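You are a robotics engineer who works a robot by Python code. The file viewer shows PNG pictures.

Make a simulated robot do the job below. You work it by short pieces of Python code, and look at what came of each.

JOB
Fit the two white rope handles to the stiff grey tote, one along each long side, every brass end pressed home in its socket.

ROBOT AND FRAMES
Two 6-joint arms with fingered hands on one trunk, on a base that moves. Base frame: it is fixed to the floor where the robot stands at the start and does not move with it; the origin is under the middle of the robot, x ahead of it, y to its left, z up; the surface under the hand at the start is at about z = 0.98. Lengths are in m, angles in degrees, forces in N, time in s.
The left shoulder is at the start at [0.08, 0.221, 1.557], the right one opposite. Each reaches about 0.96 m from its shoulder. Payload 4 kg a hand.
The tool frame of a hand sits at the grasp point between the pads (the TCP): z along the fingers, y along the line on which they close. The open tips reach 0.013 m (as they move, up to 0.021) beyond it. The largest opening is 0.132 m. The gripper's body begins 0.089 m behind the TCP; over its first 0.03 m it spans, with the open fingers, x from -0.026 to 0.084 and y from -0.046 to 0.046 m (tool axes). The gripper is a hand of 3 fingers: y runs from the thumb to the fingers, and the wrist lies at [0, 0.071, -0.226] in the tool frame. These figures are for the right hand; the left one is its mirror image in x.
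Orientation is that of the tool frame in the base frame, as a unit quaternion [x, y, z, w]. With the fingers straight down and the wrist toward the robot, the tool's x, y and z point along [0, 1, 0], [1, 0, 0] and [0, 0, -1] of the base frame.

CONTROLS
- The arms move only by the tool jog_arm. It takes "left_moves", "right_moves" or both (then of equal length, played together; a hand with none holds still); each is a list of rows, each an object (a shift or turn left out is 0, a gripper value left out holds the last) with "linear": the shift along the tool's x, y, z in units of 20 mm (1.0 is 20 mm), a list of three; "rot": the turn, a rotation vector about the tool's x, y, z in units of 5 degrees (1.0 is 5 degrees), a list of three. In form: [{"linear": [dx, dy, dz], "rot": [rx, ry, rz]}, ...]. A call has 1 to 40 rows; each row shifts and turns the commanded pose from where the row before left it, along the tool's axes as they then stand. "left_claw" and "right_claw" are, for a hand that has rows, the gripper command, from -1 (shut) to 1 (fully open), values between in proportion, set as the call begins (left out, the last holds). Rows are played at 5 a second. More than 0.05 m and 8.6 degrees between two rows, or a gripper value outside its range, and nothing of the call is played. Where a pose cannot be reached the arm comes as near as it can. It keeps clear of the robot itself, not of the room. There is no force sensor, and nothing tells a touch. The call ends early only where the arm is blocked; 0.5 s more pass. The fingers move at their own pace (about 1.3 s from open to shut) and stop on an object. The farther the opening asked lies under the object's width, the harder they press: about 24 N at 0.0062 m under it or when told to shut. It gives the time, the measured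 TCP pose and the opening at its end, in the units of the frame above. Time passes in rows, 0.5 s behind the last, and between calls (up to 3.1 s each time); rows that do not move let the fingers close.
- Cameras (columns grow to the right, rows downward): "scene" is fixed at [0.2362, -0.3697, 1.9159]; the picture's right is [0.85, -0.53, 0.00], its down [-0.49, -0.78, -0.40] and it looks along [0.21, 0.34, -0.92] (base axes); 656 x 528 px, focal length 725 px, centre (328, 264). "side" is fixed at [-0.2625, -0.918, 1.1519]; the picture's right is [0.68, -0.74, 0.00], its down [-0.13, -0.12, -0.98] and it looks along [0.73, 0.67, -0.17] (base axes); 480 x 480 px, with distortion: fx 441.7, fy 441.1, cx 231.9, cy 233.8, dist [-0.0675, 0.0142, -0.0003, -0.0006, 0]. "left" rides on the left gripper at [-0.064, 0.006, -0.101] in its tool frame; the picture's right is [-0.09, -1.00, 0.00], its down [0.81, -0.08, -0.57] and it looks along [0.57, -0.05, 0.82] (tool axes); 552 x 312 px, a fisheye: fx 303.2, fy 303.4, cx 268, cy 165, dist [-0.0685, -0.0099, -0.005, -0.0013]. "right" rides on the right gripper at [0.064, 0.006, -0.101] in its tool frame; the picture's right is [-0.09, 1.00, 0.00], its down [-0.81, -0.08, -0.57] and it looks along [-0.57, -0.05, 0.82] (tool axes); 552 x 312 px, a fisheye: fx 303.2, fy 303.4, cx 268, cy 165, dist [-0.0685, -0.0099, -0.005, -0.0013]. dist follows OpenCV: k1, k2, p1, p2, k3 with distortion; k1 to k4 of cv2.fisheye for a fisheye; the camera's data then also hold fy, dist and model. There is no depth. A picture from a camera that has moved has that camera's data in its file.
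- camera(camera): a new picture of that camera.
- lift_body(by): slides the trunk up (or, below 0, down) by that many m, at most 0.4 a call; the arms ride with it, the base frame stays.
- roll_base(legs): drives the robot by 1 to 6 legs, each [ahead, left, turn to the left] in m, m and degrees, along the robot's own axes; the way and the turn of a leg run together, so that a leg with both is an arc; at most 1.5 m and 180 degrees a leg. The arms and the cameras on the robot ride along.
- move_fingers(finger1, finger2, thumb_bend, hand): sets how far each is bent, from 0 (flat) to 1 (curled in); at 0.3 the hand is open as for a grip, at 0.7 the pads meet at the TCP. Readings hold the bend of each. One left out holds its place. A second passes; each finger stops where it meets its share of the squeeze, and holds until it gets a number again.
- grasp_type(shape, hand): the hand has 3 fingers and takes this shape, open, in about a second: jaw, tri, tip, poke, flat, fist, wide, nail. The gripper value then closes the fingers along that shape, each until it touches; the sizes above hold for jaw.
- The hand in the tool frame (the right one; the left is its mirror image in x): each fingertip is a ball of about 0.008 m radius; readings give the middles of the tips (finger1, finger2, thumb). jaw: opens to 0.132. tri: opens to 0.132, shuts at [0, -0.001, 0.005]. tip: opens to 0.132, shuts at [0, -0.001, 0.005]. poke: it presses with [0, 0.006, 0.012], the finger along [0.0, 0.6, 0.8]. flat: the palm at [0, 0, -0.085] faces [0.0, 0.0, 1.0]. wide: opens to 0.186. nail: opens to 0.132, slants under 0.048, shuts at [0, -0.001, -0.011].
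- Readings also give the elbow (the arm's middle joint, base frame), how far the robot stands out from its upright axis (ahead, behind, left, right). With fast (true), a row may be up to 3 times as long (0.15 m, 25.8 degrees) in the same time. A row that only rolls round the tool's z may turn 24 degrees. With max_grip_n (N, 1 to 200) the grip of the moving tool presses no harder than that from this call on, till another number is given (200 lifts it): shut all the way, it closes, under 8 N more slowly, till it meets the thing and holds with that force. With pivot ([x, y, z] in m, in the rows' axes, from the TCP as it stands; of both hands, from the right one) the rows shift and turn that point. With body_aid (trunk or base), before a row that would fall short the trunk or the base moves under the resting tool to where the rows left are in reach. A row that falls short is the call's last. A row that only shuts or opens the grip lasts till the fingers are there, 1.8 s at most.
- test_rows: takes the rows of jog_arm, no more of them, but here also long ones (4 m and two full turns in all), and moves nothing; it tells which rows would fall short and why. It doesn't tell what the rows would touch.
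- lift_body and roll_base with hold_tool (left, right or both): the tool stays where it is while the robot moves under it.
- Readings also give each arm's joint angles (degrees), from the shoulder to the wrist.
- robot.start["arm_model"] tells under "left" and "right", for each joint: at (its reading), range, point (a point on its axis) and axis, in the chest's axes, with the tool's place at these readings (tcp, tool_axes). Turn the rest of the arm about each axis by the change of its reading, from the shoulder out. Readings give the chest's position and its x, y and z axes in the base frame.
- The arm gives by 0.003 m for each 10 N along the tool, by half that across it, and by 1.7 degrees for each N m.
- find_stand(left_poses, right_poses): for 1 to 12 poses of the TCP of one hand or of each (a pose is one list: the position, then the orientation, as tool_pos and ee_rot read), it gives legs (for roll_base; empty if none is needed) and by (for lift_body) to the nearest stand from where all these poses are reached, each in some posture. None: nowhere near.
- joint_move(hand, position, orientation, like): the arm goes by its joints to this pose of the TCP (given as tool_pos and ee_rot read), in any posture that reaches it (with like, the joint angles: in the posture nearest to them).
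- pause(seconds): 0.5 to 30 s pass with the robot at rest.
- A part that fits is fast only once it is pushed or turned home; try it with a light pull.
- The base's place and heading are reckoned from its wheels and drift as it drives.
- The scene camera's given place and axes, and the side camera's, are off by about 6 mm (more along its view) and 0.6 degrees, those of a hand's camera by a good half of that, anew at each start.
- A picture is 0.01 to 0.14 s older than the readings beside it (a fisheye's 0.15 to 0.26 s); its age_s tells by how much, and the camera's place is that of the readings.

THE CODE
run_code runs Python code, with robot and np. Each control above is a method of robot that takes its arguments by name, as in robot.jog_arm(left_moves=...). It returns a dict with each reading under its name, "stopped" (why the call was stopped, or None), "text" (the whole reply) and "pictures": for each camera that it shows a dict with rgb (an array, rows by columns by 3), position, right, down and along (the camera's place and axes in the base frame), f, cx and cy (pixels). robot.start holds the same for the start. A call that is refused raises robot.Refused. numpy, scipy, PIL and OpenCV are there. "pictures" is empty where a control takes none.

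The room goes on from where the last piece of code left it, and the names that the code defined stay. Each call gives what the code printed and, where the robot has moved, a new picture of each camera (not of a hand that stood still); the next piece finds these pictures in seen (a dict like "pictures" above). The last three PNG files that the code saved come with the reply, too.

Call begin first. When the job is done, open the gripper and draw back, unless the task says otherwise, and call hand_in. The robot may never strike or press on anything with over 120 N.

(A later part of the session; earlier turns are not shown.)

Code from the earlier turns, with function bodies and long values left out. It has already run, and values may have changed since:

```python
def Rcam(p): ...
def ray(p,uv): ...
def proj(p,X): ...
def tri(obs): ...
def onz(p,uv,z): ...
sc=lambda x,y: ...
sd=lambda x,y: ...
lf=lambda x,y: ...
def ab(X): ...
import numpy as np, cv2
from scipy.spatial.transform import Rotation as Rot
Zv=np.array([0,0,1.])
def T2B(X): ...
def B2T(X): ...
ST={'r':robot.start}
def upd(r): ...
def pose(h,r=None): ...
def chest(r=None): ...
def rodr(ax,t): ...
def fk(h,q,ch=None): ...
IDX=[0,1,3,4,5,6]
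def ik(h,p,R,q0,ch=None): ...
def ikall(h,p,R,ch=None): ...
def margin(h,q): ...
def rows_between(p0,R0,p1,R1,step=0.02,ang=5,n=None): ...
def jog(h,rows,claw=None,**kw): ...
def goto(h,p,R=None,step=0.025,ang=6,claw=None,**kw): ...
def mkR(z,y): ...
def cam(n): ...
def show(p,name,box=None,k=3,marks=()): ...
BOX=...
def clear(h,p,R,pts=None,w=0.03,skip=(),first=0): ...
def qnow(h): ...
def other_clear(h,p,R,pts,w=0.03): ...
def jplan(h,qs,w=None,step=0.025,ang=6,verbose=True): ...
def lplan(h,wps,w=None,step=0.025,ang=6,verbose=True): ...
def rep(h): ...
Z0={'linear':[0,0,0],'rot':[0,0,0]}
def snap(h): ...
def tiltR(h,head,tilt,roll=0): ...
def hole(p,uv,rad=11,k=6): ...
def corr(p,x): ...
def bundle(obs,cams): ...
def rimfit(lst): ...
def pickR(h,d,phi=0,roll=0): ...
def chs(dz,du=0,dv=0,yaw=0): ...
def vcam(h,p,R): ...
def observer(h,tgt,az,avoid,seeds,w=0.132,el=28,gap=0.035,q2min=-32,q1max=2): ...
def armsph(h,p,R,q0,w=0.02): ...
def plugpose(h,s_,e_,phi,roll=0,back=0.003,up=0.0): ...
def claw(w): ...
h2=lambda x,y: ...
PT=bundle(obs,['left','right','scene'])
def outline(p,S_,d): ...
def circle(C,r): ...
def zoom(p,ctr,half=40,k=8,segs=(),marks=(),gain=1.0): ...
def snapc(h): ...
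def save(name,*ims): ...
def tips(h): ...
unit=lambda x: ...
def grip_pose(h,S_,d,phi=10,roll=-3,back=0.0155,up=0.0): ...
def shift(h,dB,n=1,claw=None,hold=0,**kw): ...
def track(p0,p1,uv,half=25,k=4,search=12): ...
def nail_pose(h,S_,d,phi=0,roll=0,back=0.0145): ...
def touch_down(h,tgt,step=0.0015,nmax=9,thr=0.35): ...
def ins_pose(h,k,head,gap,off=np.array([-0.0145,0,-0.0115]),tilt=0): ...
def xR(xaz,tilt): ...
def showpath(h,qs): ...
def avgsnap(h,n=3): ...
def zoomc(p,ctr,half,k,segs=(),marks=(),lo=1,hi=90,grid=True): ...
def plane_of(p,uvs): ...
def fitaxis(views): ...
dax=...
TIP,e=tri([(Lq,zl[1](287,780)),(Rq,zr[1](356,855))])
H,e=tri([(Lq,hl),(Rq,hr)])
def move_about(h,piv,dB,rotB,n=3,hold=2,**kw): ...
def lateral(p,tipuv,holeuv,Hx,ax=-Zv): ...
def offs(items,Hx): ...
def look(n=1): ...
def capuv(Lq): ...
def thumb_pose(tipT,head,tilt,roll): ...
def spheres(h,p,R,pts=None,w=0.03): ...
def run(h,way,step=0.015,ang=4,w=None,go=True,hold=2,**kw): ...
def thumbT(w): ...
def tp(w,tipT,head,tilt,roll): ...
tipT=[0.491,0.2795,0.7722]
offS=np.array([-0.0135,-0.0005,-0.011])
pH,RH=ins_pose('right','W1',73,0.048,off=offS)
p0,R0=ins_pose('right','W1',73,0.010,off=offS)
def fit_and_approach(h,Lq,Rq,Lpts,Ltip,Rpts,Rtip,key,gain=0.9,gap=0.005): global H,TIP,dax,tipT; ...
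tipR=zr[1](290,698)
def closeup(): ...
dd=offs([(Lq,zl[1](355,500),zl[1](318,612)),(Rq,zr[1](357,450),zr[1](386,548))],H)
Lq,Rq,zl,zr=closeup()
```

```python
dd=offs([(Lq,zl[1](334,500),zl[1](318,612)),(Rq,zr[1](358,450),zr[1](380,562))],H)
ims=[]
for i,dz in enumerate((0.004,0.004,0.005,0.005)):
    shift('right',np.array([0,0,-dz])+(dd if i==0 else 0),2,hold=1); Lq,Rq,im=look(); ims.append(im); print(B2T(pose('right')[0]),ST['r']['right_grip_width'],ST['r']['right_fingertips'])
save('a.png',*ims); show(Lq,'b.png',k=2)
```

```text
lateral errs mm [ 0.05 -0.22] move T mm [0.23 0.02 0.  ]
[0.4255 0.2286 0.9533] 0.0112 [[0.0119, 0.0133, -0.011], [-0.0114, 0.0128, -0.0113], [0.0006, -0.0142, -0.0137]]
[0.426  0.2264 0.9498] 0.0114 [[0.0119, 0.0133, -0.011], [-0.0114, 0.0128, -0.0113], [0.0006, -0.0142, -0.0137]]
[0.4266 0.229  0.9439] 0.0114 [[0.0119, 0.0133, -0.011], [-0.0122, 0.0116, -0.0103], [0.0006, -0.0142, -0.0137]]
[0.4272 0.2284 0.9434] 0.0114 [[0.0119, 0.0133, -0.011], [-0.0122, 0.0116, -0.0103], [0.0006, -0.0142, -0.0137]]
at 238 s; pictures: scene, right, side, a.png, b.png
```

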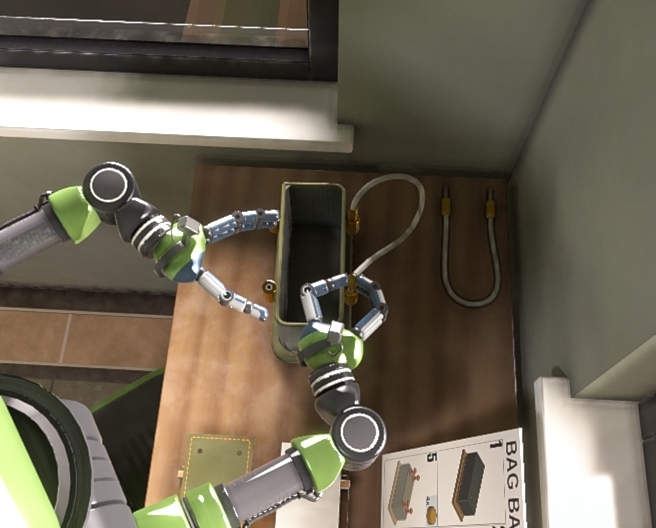

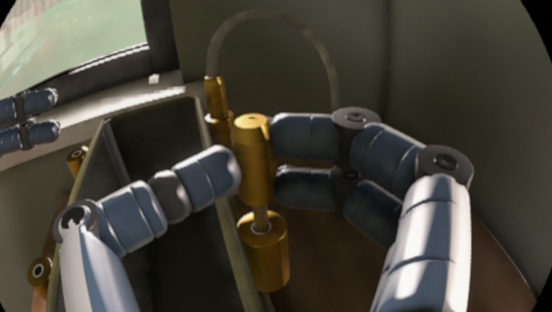

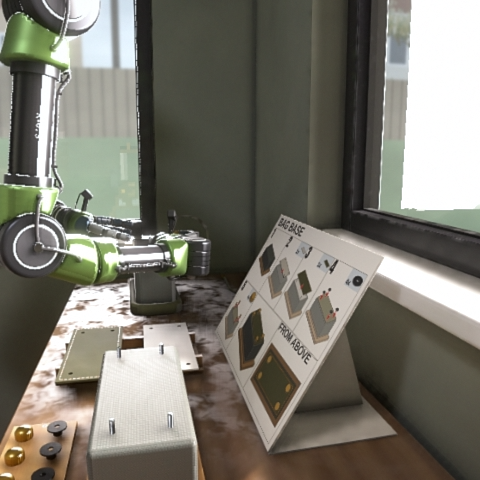

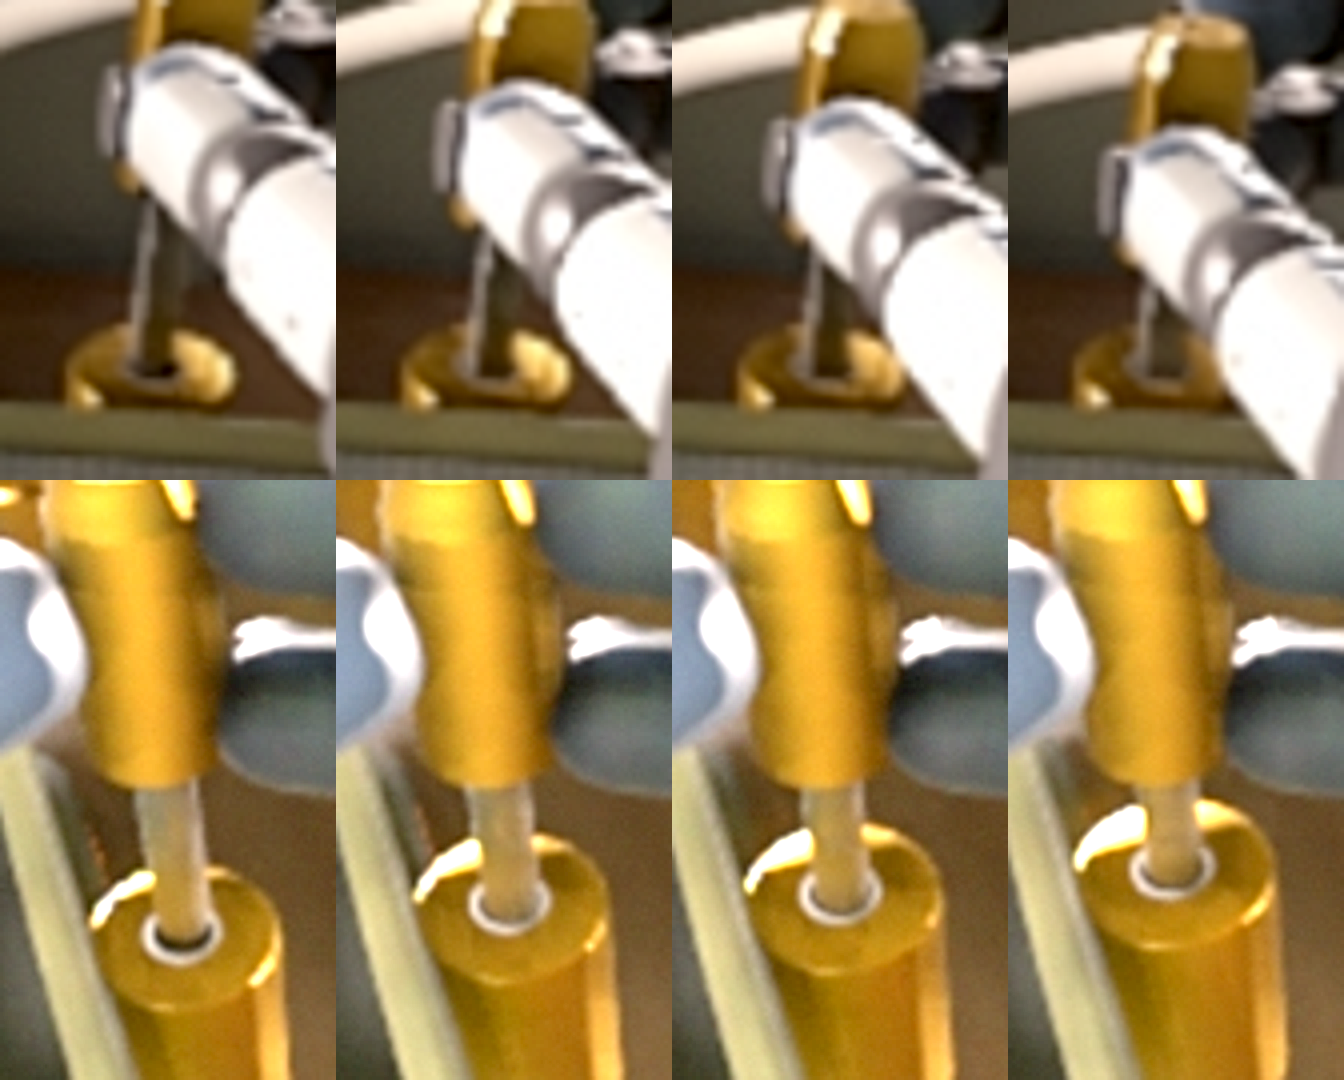

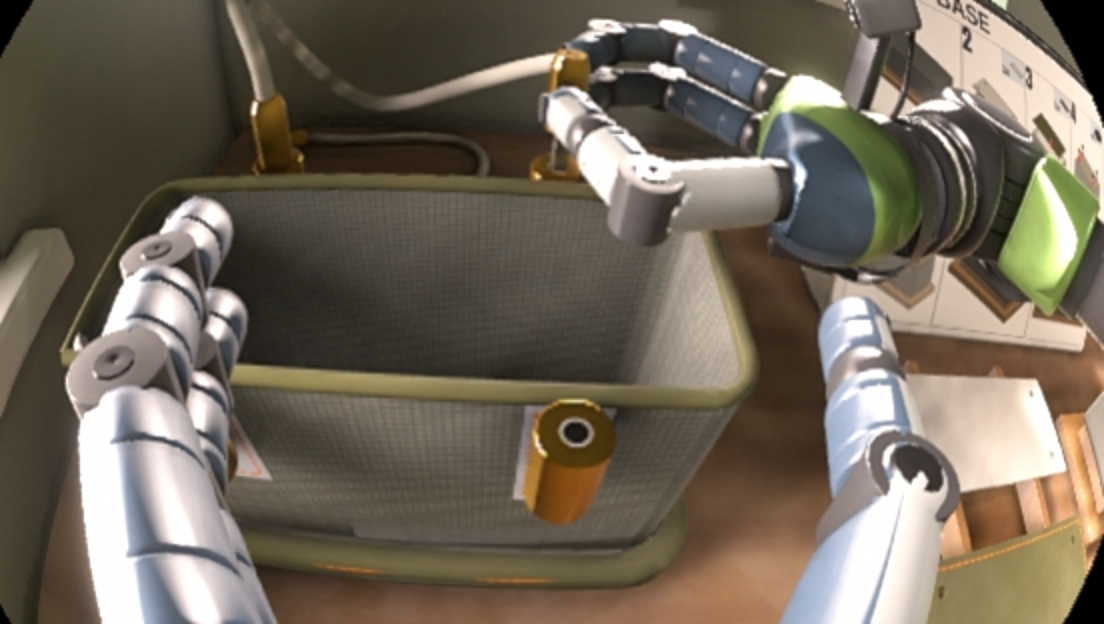

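```python
def regrip(h,up,tilt=10.0,fwd=0.001):
    r=jog(h,[Z0]*4,claw=claw(0.021)); print(r[h+'_grip_width'])
    p,R=pose(h); piv=p+R@np.array([0,-0.0005,-0.0105]); rv=R[:,1]*np.radians(tilt)
    if (Rot.from_rotvec(rv).as_matrix()@R)[2,2]>R[2,2]: rv=-rv
    move_about(h,piv,np.array([0,0,up])+fwd*R[:,2],rv,n=5,hold=2); rep(h)
def grip2(h):
    r=jog(h,[Z0]*4,claw=-1,max_grip_n=6); print(r[h+'_grip_width'],r[h+'_fingertips'])
    r=jog(h,[Z0]*4,claw=-1,max_grip_n=20); print(r[h+'_grip_width'],r[h+'_fingertips'])
def press(h,steps):
    ims=[]
    for dz in steps:
        shift(h,[0,0,-dz],2,hold=1); Lq,Rq,im=look(); ims.append(im); print(dz,B2T(pose(h)[0]),ST['r'][h+'_grip_width'],ST['r'][h+'_fingertips'],ST['r'][h+'_joint angles'])
    return ims
ims=press('right',[0.003])
regrip('right',0.0045,10,0.002)
Lq,Rq,im=look(2); ims.append(im)
Sf=H+[0,0,0.0135]
zl=zoomc(Lq,H+[0,0,0.02],(28,40),12,outline(Lq,Sf,-Zv),marks=tips('right'),hi=95); zr=zoomc(Rq,(262,180),(55,80),6,outline(Rq,Sf,-Zv),marks=tips('right'),hi=95)
save('a.png',zl[0],zr[0]); print([(B2T(t-H)*1000).round(1) for t in tips('right')])
```

```text
0.003 [0.4252 0.2282 0.9394] 0.0114 [[0.0119, 0.0133, -0.011], [-0.0122, 0.0116, -0.0103], [0.0006, -0.0142, -0.0137]] [4.3, -15.2, 0.0, 98.5, 90.4, -83.9, -7.0]
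0.0206
right T [0.4256 0.2305 0.9402] z [ 0.29  0.94 -0.18] y [ 0.956 -0.294  0.004] q [3.3, -15.7, 0.0, 105.6, 82.0, -83.5, 7.2] w 0.0205 t 241.5
  ! right joints allow a turn about the tool's z of: [110.0, -220.0]
[array([18.8, -1.2, 42.4]), array([18.1, -5.3, 19.5]), array([-18.8,   6.2,  30.8])]
at 242 s; pictures: scene, right, side, a.png
```

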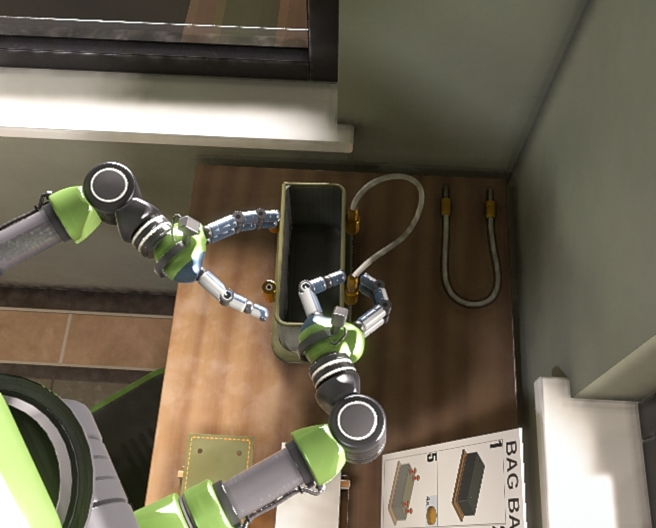

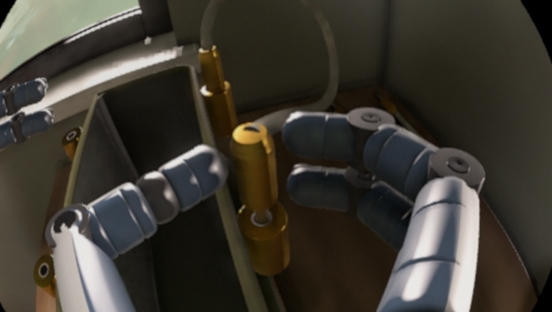

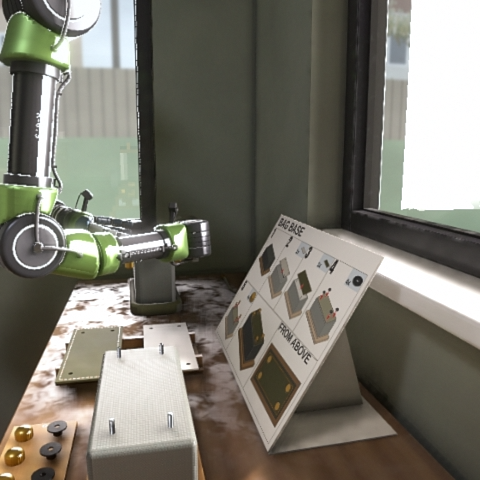

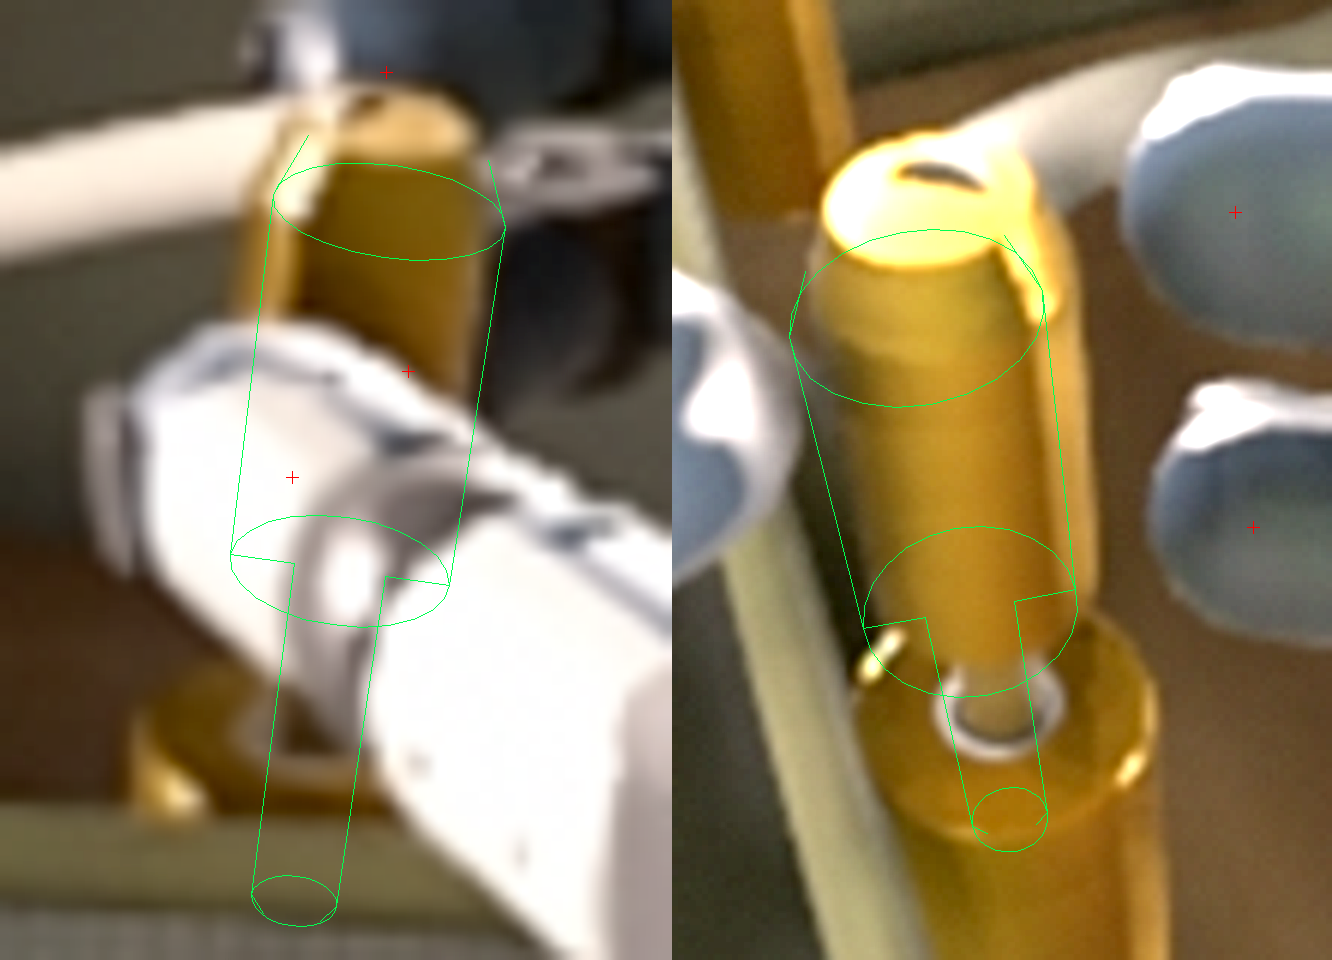

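```python
shift('right',[0,0,0.001],1)
grip2('right'); ims=[look()[2]]
ims+=press('right',[0.004,0.004,0.004,0.003])
save('a.png',*ims)
```

```text
0.01 [[0.0118, 0.0131, -0.0114], [-0.0121, 0.0134, -0.012], [0.0003, -0.014, -0.012]]
0.0101 [[0.0115, 0.0112, -0.0115], [-0.0121, 0.0134, -0.012], [0.0003, -0.013, -0.013]]
0.004 [0.4264 0.23   0.9387] 0.0101 [[0.0115, 0.0112, -0.0115], [-0.0121, 0.0134, -0.012], [0.0003, -0.013, -0.013]] [3.4, -15.6, 0.0, 105.4, 81.9, -83.5, 7.0]
0.004 [0.4275 0.232  0.9365] 0.0101 [[0.0115, 0.0112, -0.0115], [-0.0121, 0.0134, -0.012], [0.0003, -0.013, -0.013]] [3.3, -15.5, 0.0, 104.9, 81.9, -83.3, 6.5]
0.004 [0.4263 0.2316 0.9329] 0.0104 [[0.0115, 0.0112, -0.0115], [-0.0121, 0.0134, -0.012], [0.0003, -0.013, -0.013]] [3.3, -15.5, 0.0, 104.3, 82.0, -83.2, 5.9]
0.003 [0.4259 0.2313 0.9293] 0.0104 [[0.0127, 0.0121, -0.0104], [-0.0121, 0.0134, -0.012], [0.0003, -0.013, -0.013]] [3.3, -15.4, 0.0, 103.7, 82.0, -83.2, 5.4]
at 248 s; pictures: scene, right, side, a.png
```

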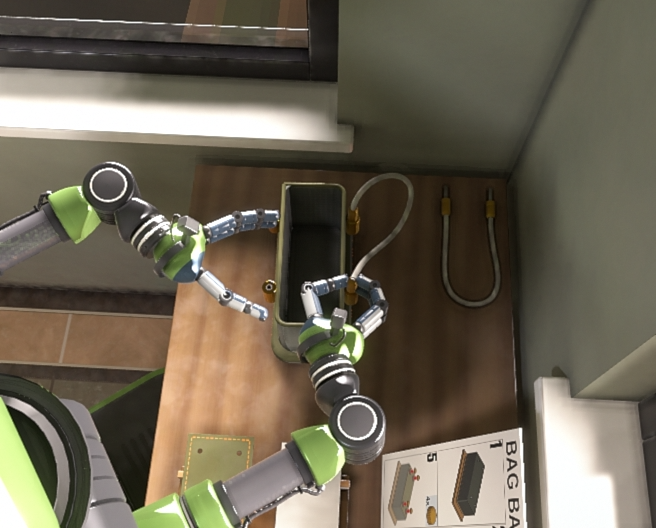

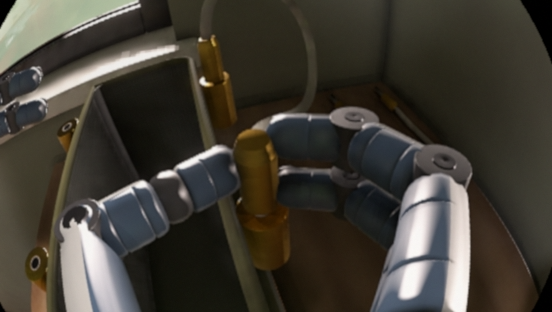

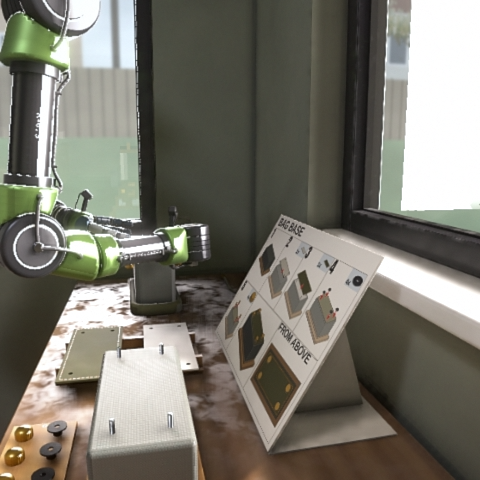

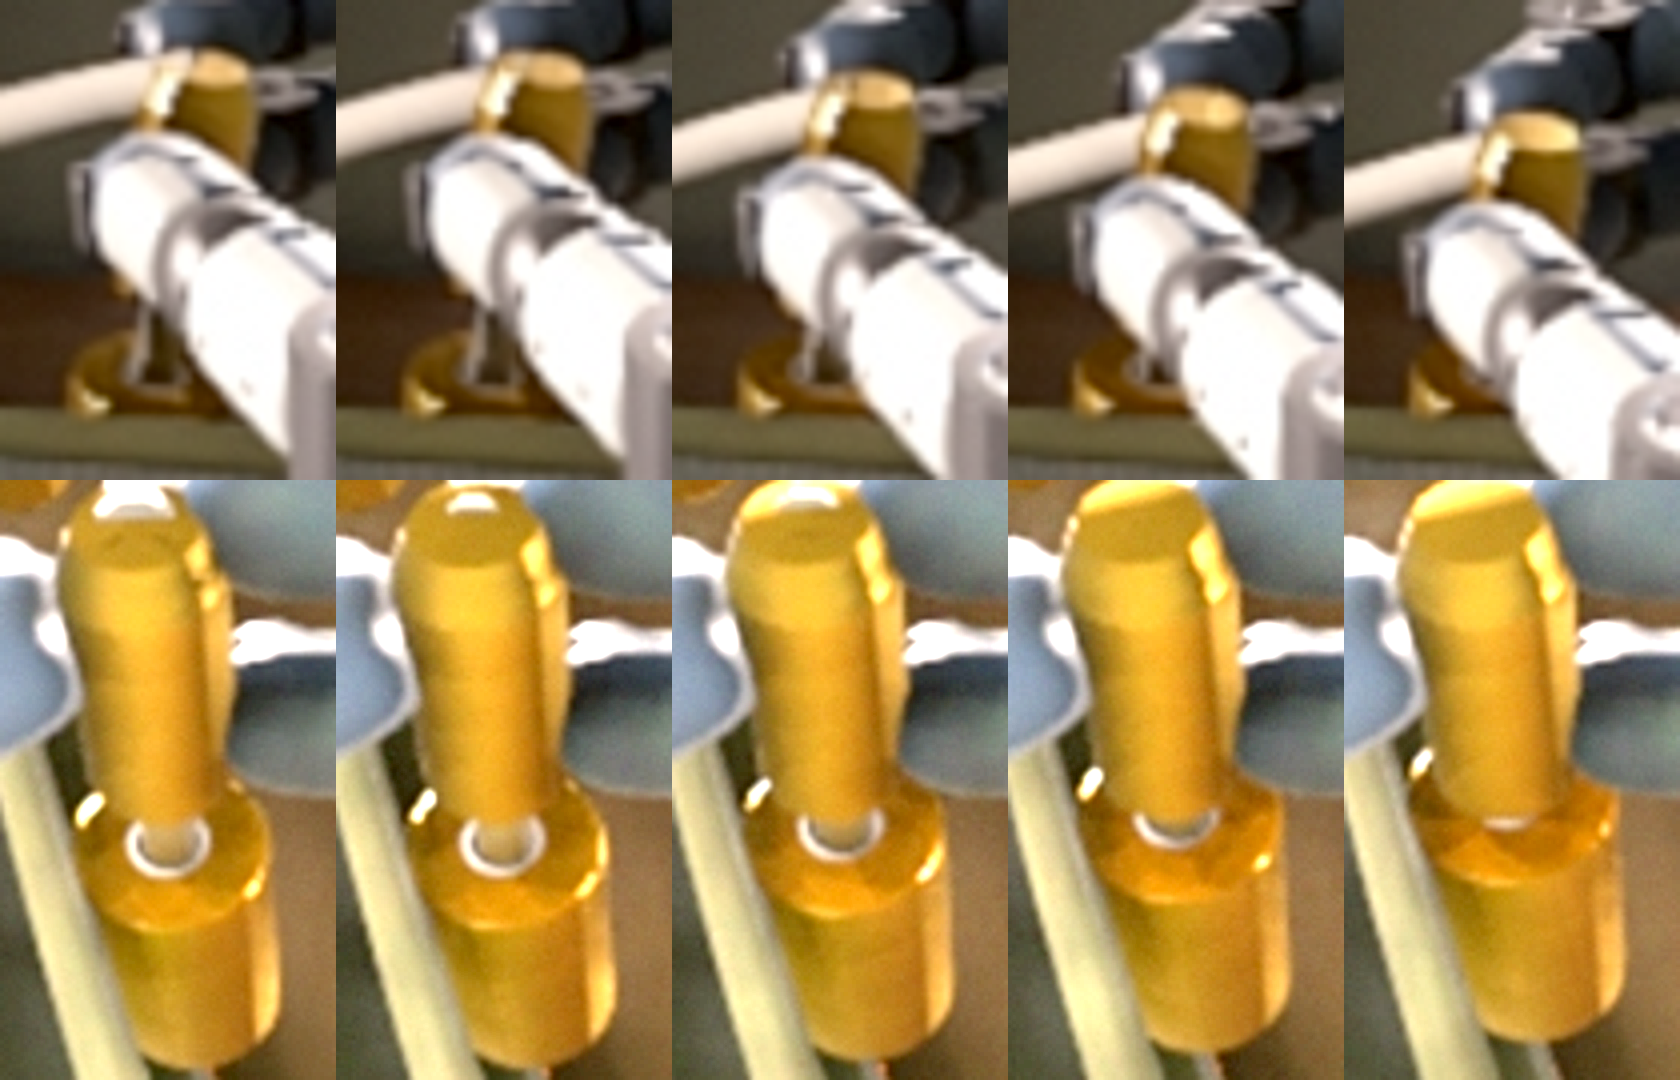

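```python
ims=press('right',[0.003,0.002,0.002]); save('a.png',*ims)
```

```text
0.003 [0.4278 0.2306 0.9261] 0.0104 [[0.0117, 0.0121, -0.0119], [-0.0121, 0.0134, -0.012], [0.0003, -0.013, -0.013]] [3.3, -15.3, 0.0, 103.0, 82.1, -83.1, 4.8]
0.002 [0.4253 0.2314 0.925 ] 0.0104 [[0.0117, 0.0121, -0.0119], [-0.0121, 0.0134, -0.012], [0.0003, -0.013, -0.013]] [3.3, -15.3, 0.0, 102.8, 82.2, -83.1, 4.5]
0.002 [0.4254 0.2317 0.9248] 0.0105 [[0.0117, 0.0121, -0.0119], [-0.0121, 0.0134, -0.012], [0.0003, -0.013, -0.013]] [3.2, -15.2, 0.0, 102.6, 82.1, -83.0, 4.4]
at 250 s; pictures: scene, right, side, a.png
```

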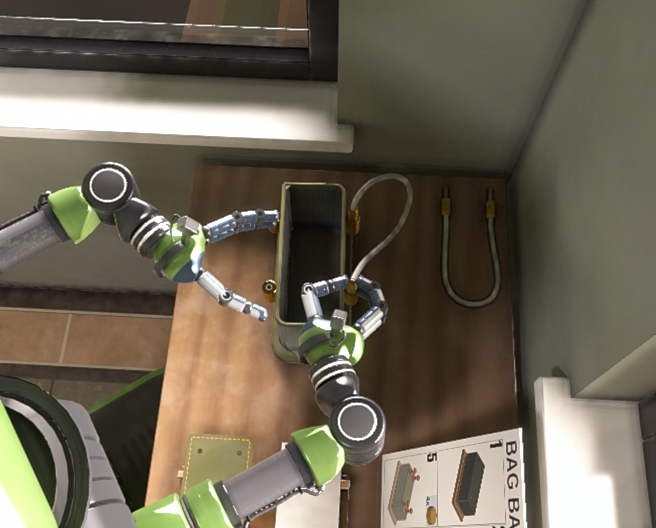

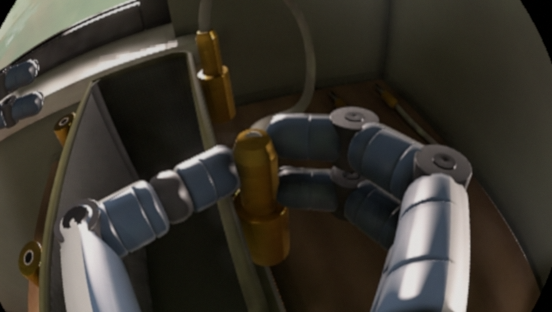

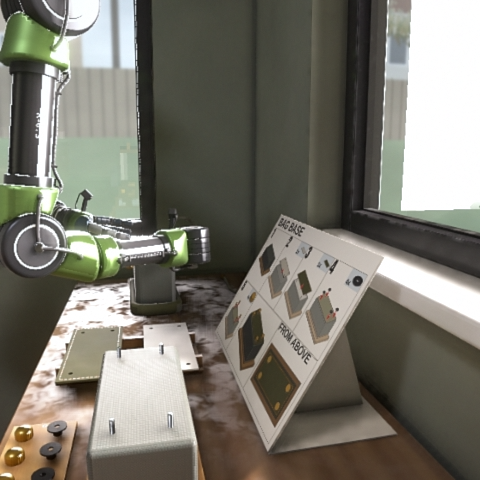

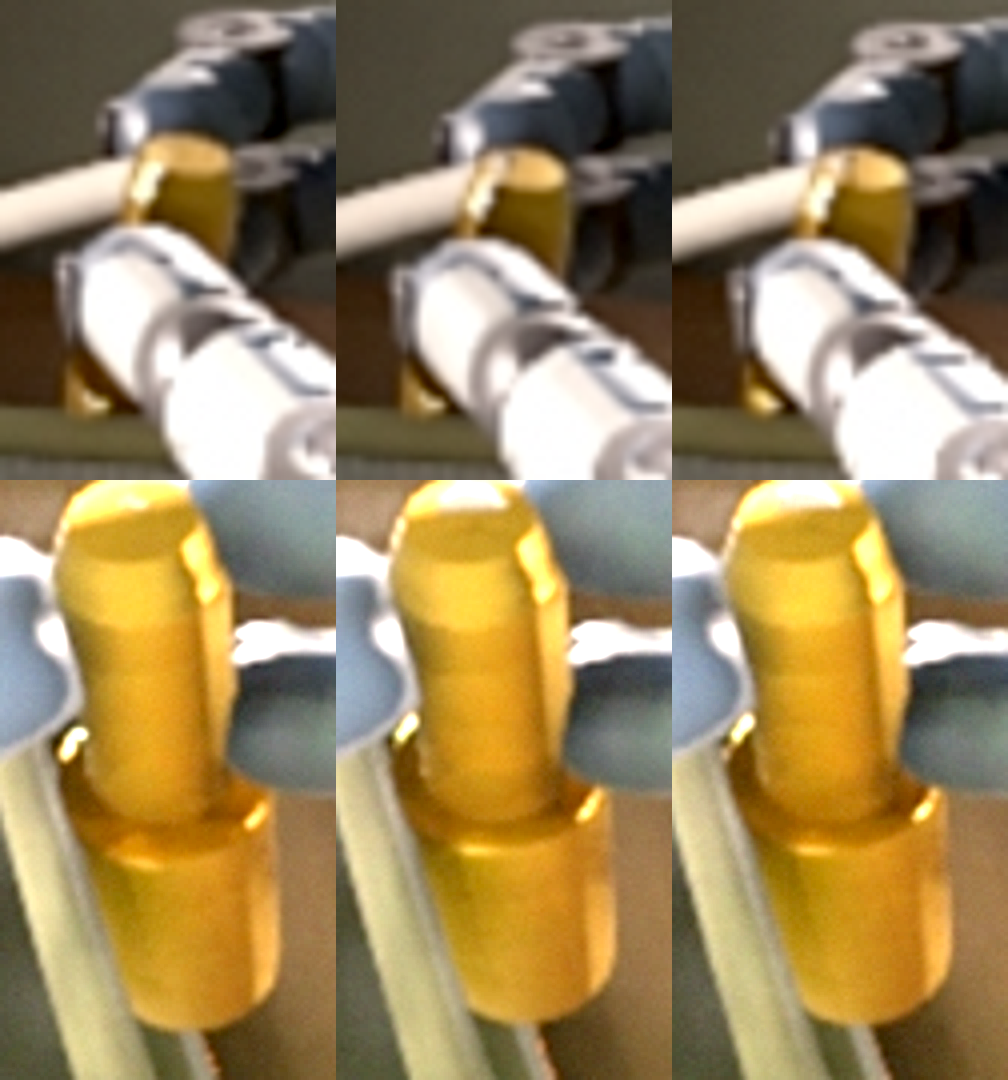

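```python
def finish(h,extra=0.0015,relax=0.0055,back=0.035):
    La=look()[0]; o='left' if h=='right' else 'right'
    shift(h,[0,0,-extra],2,hold=1); Lq,Rq,im=look(2); print('press',B2T(pose(h)[0]),track(La,Lq,capuv(La),half=8))
    shift(h,[0,0,relax],3,hold=1); print('relax',B2T(pose(h)[0]))
    r=jog(h,[Z0]*3,claw=-1,max_grip_n=2)
    shift(h,[0,0,0.006],3,hold=1); Lq,Rq,im=look(2); print('pull',B2T(pose(h)[0]),track(La,Lq,capuv(La),half=8),ST['r'][h+'_grip_width'])
    r=jog(h,[Z0]*4,claw=claw(0.034))
    p,R=pose(h); shift(h,-back*R[:,2]+np.array([0,0,0.015]),4,hold=3); rep(h)
    Lq=avgsnap('left',2); Rq=avgsnap('right',2)
    save('a.png',im,zoomc(Lq,H+[0,0,0.015],(28,40),12,outline(Lq,H,-Zv)[2:4],hi=97)[0],zoomc(Rq,H+[0,0,0.01],(45,60),8,hi=97)[0]); return Lq,Rq
Lq,Rq=finish('right'); show(Lq,'b.png',k=3)
```

```text
press [0.4256 0.2316 0.9247] (array([0., 0.]), 0.993)
relax [0.4255 0.2317 0.9251]
pull [0.4277 0.2307 0.9266] (array([1., 0.]), 0.95) 0.011
right T [0.4172 0.197  0.9496] z [ 0.29   0.941 -0.177] y [ 0.956 -0.294  0.005] q [9.0, -19.4, 0.0, 110.3, 81.9, -89.2, 7.4] w 0.0338 t 257.0
  ! right joints allow a turn about the tool's z of: [110.0, -220.0]
at 257 s; pictures: scene, right, side, a.png, b.png
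```

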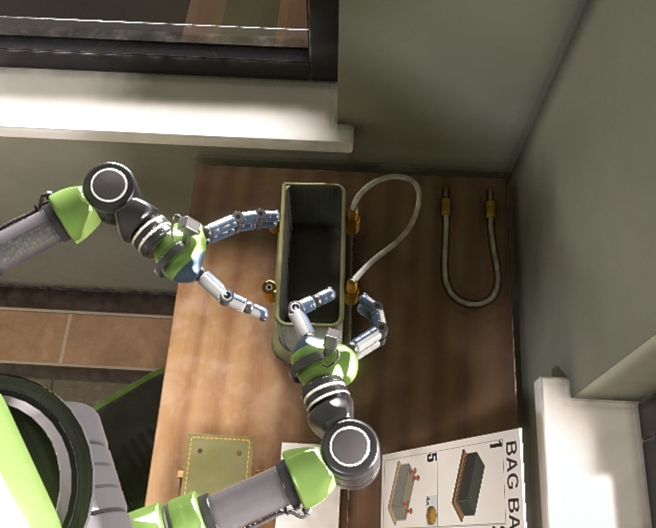

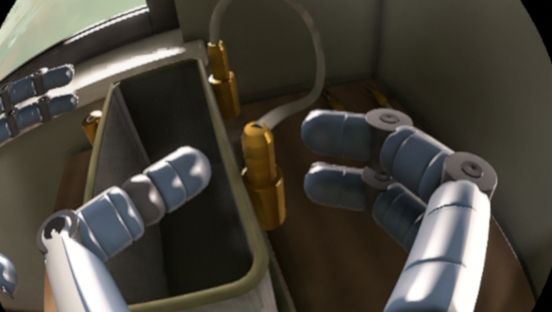

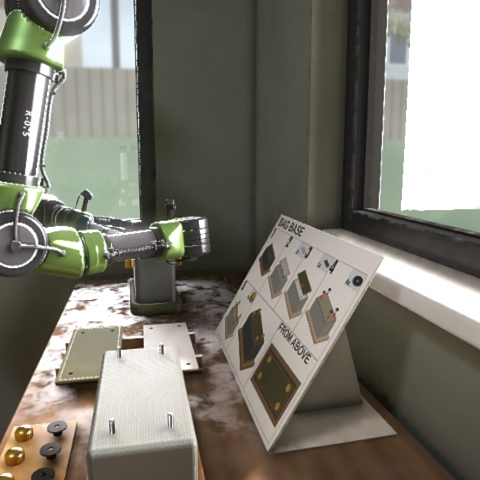

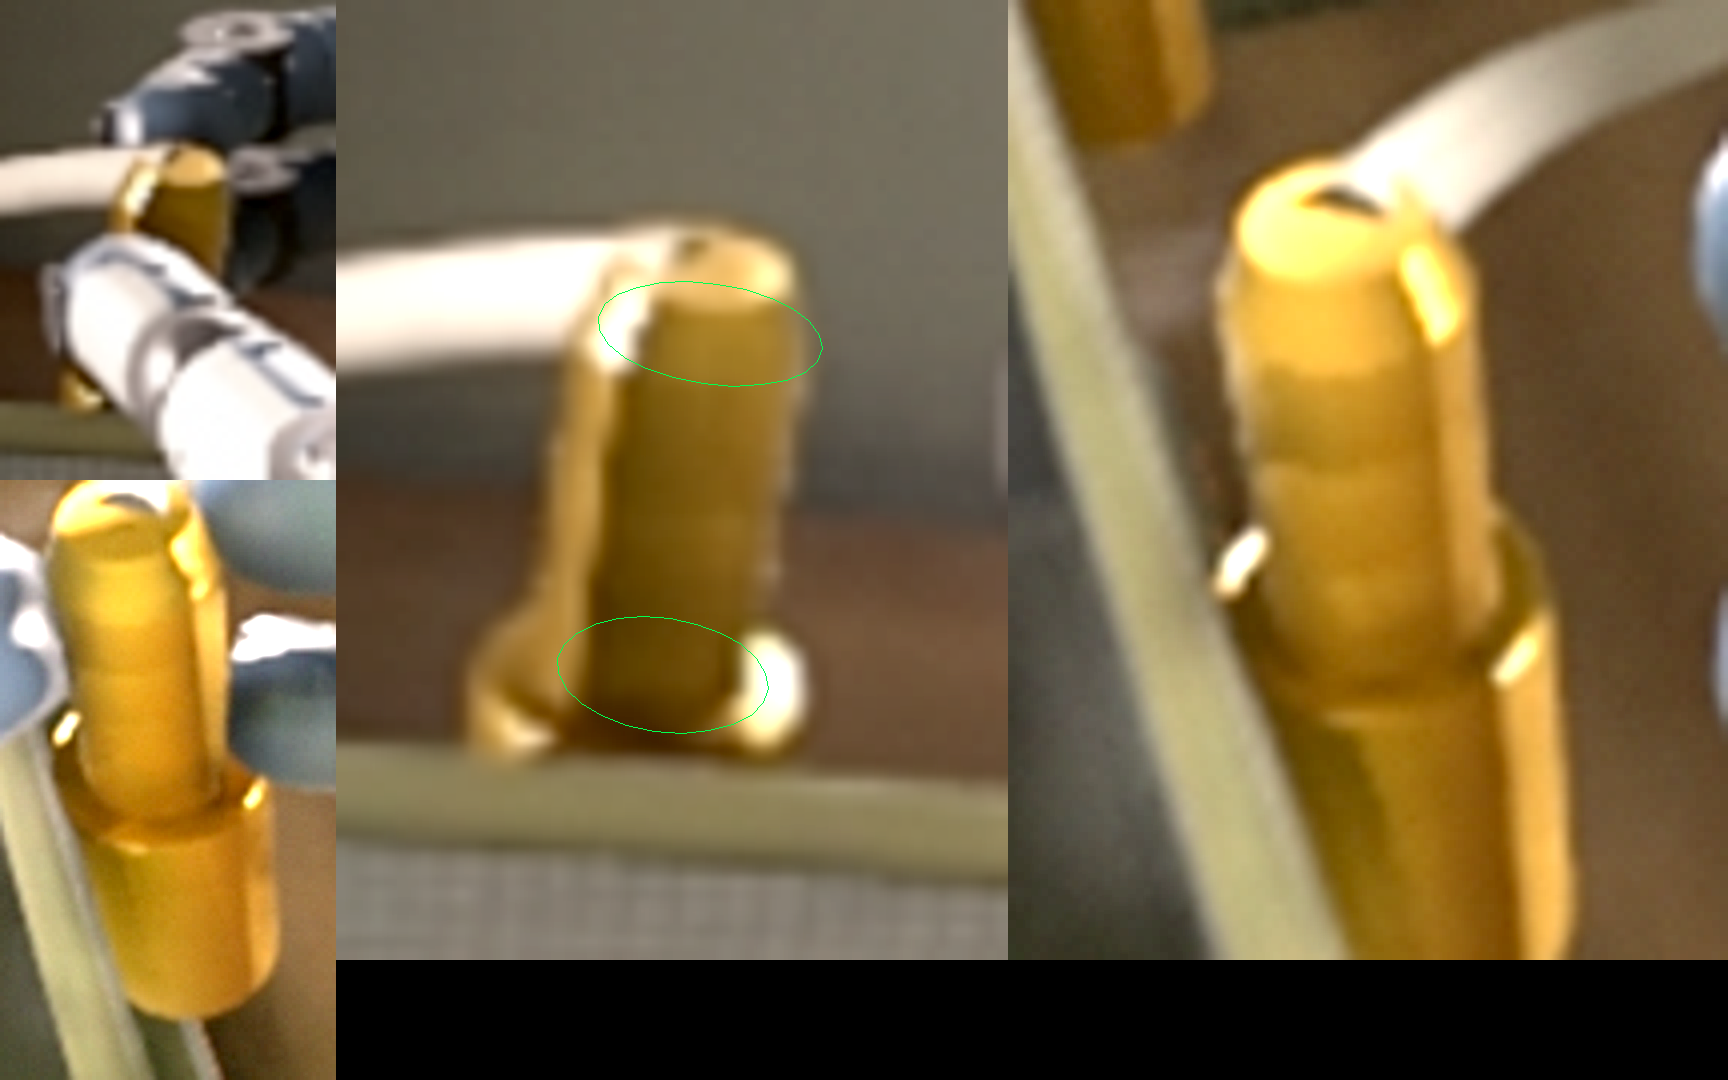

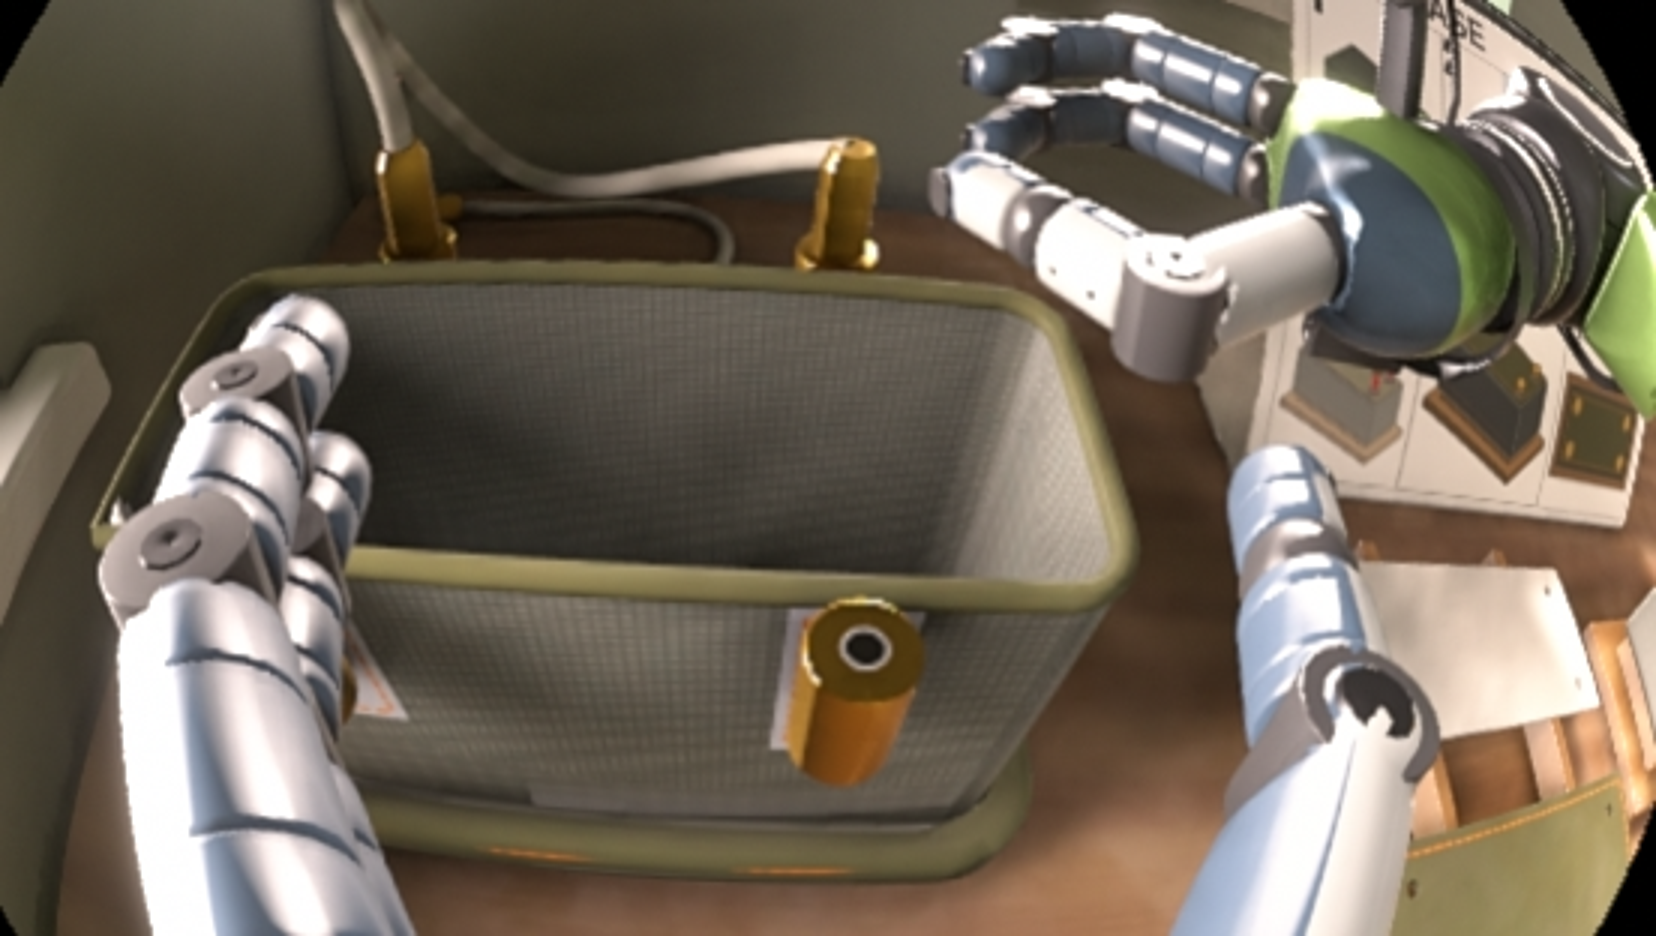

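```python
def p7(p,R): return list(map(float,np.r_[p,Rot.from_matrix(R).as_quat()]))
def stand(h,lst):
    r=robot.find_stand(**{h+'_poses':[p7(*x) for x in lst]}); return r['text'].replace('\n',' | ')[:200]
offL=offS*np.array([-1,1,1])
for h,off,hds in (('left',offL,(15,30,45,60,80)),('right',offS,(0,25,50))):
    for k in ('R2','R1'):
        for hd in hds:
            x=ins_pose(h,k,hd,0.005,off=off,tilt=5); q,e=ik(h,*x,[0,-25,0,115,80,-50,0]); f=fk(h,q)
            print(h,k,hd,q.round(0),round(e,1),clear(h,x[0],x[1],f[2],w=0.012,first=12),stand(h,[x]))
for h in ('left','right'):
    for u in (0.16,0.235):
        for dl in (270,90):
            dv=T2B([np.cos(np.radians(dl)),np.sin(np.radians(dl)),0]); x=nail_pose(h,T2B([u,0.2,0.769]),dv)
            so=ikall(h,*x); print(h,u,dl,[(q[IDX].round(0).tolist(),clear(h,x[0],x[1],fk(h,q)[2],w=0.026,first=12)) for q in so],stand(h,[x]))
```

```text
left R2 15 [ 10. -29.   0. 109.  90. -68.  -6.] 0.0 (0.0611, 'sR2', 12) legs: [] | by: 0.0
left R2 30 [ -7. -33.   0. 111. 100. -37. -11.] 0.0 (0.0538, 'sR1', 12) legs: [] | by: 0.0
left R2 45 [-27. -33.   0. 111. 164.  -8. -71.] 2.9 (0.0307, 'sR1', 12) legs: [] | by: 0.0
left R2 60 [-44. -27.   0. 108.  82.  31.  15.] 0.0 (0.0106, 'sR1', 12) legs: [] | by: 0.0
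left R2 80 [-52. -17.   0. 101.  91.  58.   8.] 0.0 (-0.0043, 'sR1', 16) legs: [] | by: 0.0
left R1 15 [-30. -36.   0. 112. 107. -29. -18.] 0.0 (0.061, 'sR1', 12) legs: [] | by: 0.0
left R1 30 [-45. -36.   0. 113. 164.  -8. -71.] 14.2 (0.0596, 'tote', 12) legs: [] | by: 0.0
left R1 45 [-68. -28.   0. 108.  85.  40.  13.] 0.0 (0.0434, 'tote', 12) legs: [] | by: 0.0
left R1 60 [-73. -20.   0. 103.  91.  59.   9.] 0.0 (0.0281, 'tote', 12) legs: [] | by: 0.0
left R1 80 [-73.  -8.   0.  93.  93.  79.   7.] 0.0 (0.0138, 'tote', 12) legs: [] | by: 0.0
right R2 0 [-70.   7.   0.  76.  91.  63.   9.] 0.0 (0.0628, 'sR2', 12) legs: [] | by: -0.2
right R2 25 [-65.  -7.   0.  92.  90.  33.   6.] 0.0 (0.0606, 'sR2', 13) legs: [[0.075, 0.0, 0.0]] | by: 0.0
right R2 50 [-50. -15.   0.  99. 104.  -7. -11.] 0.0 (0.0225, 'sR1', 13) legs: [] | by: -0.1
right R1 0 [-76. -10.   0.  95.  92.  68.   7.] 0.0 (0.0627, 'sR1', 12) legs: [] | by: 0.0
right R1 25 [-70. -24.   0. 106.  86.  38.  12.] 0.0 (0.0287, 'bag', 19) legs: [] | by: 0.0
right R1 50 [-45. -33.   0. 111. 124. -14. -32.] 0.0 (0.0376, 'tote', 13) legs: [] | by: 0.0
left 0.16 270 [([-39.0, -36.0, 118.0, -5.0, -43.0, -172.0], (0.0765, 'table', 12))] legs: [] | by: 0.0
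left 0.16 90 [] legs: [] | by: 0.1
left 0.235 270 [] legs: [] | by: 0.1
left 0.235 90 [] legs: [[0.0, -0.075, 0.0], [0.0, 0.0, -15.0]] | by: 0.1
right 0.16 270 [([-49.0, -3.0, 94.0, 40.0, -96.0, 85.0], (0.0335, 'sR1', 18)), ([-49.0, -3.0, 94.0, -140.0, 96.0, -95.0], (0.0335, 'sR1', 18))] legs: [[0.075, 0.075, 0.0]] | by: 0.0
right 0.16 90 [([-73.0, -6.0, 97.0, -39.0, -101.0, -78.0], (0.0765, 'table', 12)), ([-73.0, -6.0, 97.0, 141.0, 101.0, 102.0], (0.0765, 'table', 12))] legs: [] | by: 0.0
right 0.235 270 [([-38.0, -1.0, 92.0, 39.0, -103.0, 76.0], (-0.0052, 'sR1', 17)), ([-38.0, -1.0, 92.0, -141.0, 103.0, -104.0], (-0.0052, 'sR1', 17))] legs: [] | by: -0.1
right 0.235 90 [([-60.0, -8.0, 99.0, -40.0, -93.0, -88.0], (0.0157, 'sR1', 12)), ([-60.0, -8.0, 99.0, 140.0, 93.0, 92.0], (0.0157, 'sR1', 12))] legs: [] | by: -0.1
at 257 s; pictures: scene, side
```

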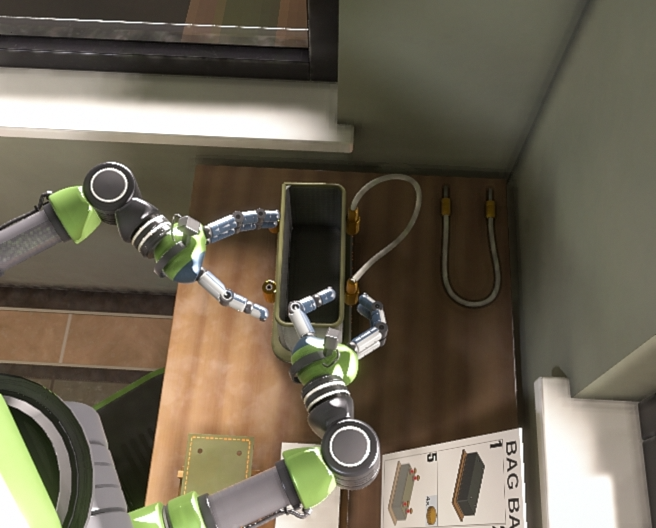

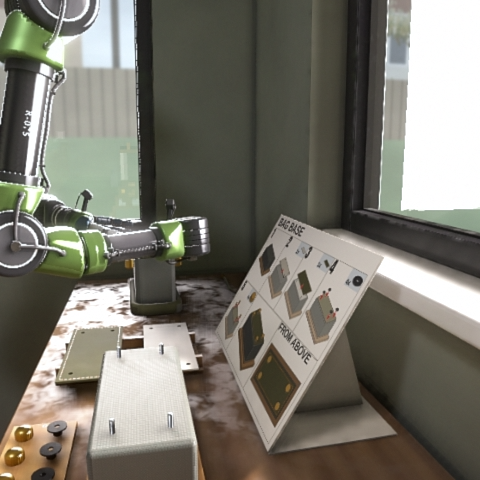

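```python
BOX['plugW2']=([0.414,0.33,0.9],[0.54,0.45,1.0]); BOX['plugW1']=([0.412,0.21,0.9],[0.47,0.33,0.95])
seedsL=[[0,-30,0,115,60,-70,20],[-10,-25,0,120,20,-60,150],[0,-25,0,125,-20,-60,-140],[0,-20,0,125,20,-90,90],[0,-10,0,130,10,-100,20]]
for k,hd,q0 in (('R2',65,[-34,-16,0,100,88,-43,3]),('R1',75,[-19,-32,0,110,90,-58,-5]),('R2',5,[-70,7,0,76,91,63,9])):
    print('right inserts',k,hd)
    av=[armsph('right',*ins_pose('right',k,hd,g,off=offS),q0) for g in (0.012,0.06)]
    x=ins_pose('right',k,hd,0.014,off=offS); q,e=ik('right',*x,q0); print(q.round(0),clear('right',*x,fk('right',q)[2],w=0.012))
    o=observer('left',PT[k]+[0,0,0.01],hd-90,av,seedsL,el=40,q2min=-38,q1max=10)
```

```text
right inserts R2 65
[-38. -15.   0.  98. 101. -35. -13.] (-0.0007, 'tote', 18)
cost 141.8 [  3. -38.   0. 115.  37. -40. -20.] tcp [0.255 0.371 0.875] uv [218. -13.] d 0.127 az 29 el -3 other 0.014 world 0.023
cost 3.8 [-12. -29.   0. 128.  -8. -80. 114.] tcp [0.116 0.418 0.856] uv [353. 171.] d 0.138 az -25 el 15 other 0.035 world 0.039
cost 7.7 [   3.  -29.    0.  133.   -0.  -58. -144.] tcp [0.213 0.361 0.886] uv [290. 277.] d 0.192 az -18 el 9 other 0.034 world 0.058
cost 20.7 [  2. -22.   0. 123.  14. -92.  91.] tcp [0.141 0.415 0.823] uv [240. 164.] d 0.121 az -37 el 2 other 0.028 world 0.017
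cost 114.8 [   7.  -19.    0.  133.   21. -103.    0.] tcp [0.276 0.406 0.946] uv [393.  26.] d 0.129 az 7 el 58 other 0.010 world 0.034
right inserts R1 75
[-14. -28.   0. 107.  95. -68. -12.] (0.001, 'tote', 6)
cost 10.0 [  2. -37.   0. 107.  89. -66. -14.] tcp [0.266 0.256 0.877] uv [370.  33.] d 0.130 az -12 el 16 other 0.032 world 0.020
cost 160.1 [-15. -19.   0. 122.  43. -50. 146.] tcp [0.337 0.244 0.893] uv [208. 268.] d 0.120 az -93 el 22 other 0.013 world -0.001
cost 11.0 [  -5.  -29.    0.  133.    1.  -58. -146.] tcp [0.231 0.321 0.886] uv [197. 275.] d 0.218 az -45 el 8 other 0.058 world 0.025
cost 64.5 [ -1. -20.   0. 119.  12. -90.  87.] tcp [0.172 0.423 0.815] uv [388. 236.] d 0.197 az -71 el -1 other 0.110 world 0.007
cost 6.4 [ -3. -17.   0. 123.   8. -95.   6.] tcp [0.293 0.406 0.879] uv [293. 133.] d 0.113 az -70 el 19 other 0.065 world 0.025
right inserts R2 5
[-70.   5.   0.  78.  85.  58.   9.] (0.0073, 'tote', 4)
cost 1201.0 [ -3. -33.   0. 120.  73. -62.  27.] tcp [0.3   0.282 0.906] uv [135.  84.] d 0.122 az 42 el 45 other -0.056 world -0.008
cost 213.9 [-13.  -9.   0. 130.  -9. -90. 152.] tcp [0.226 0.418 0.939] uv [382. 309.] d 0.175 az -61 el 50 other -0.002 world 0.020
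cost 242.6 [  10.  -20.    0.  123.   -9.  -76. -130.] tcp [0.182 0.407 0.833] uv [139. 338.] d 0.222 az -23 el -2 other 0.005 world 0.013
cost 61.4 [-46. -19.   0. 136.   2. -99.  54.] tcp [0.302 0.212 0.954] uv [195. 217.] d 0.241 az 82 el 30 other 0.024 world 0.023
cost 578.7 [   3.  -13.    0.  117.   23. -101.   10.] tcp [0.307 0.404 0.869] uv [394.  29.] d 0.052 az -5 el 65 other -0.029 world 0.019
at 257 s; pictures: none, as the robot has not moved
```

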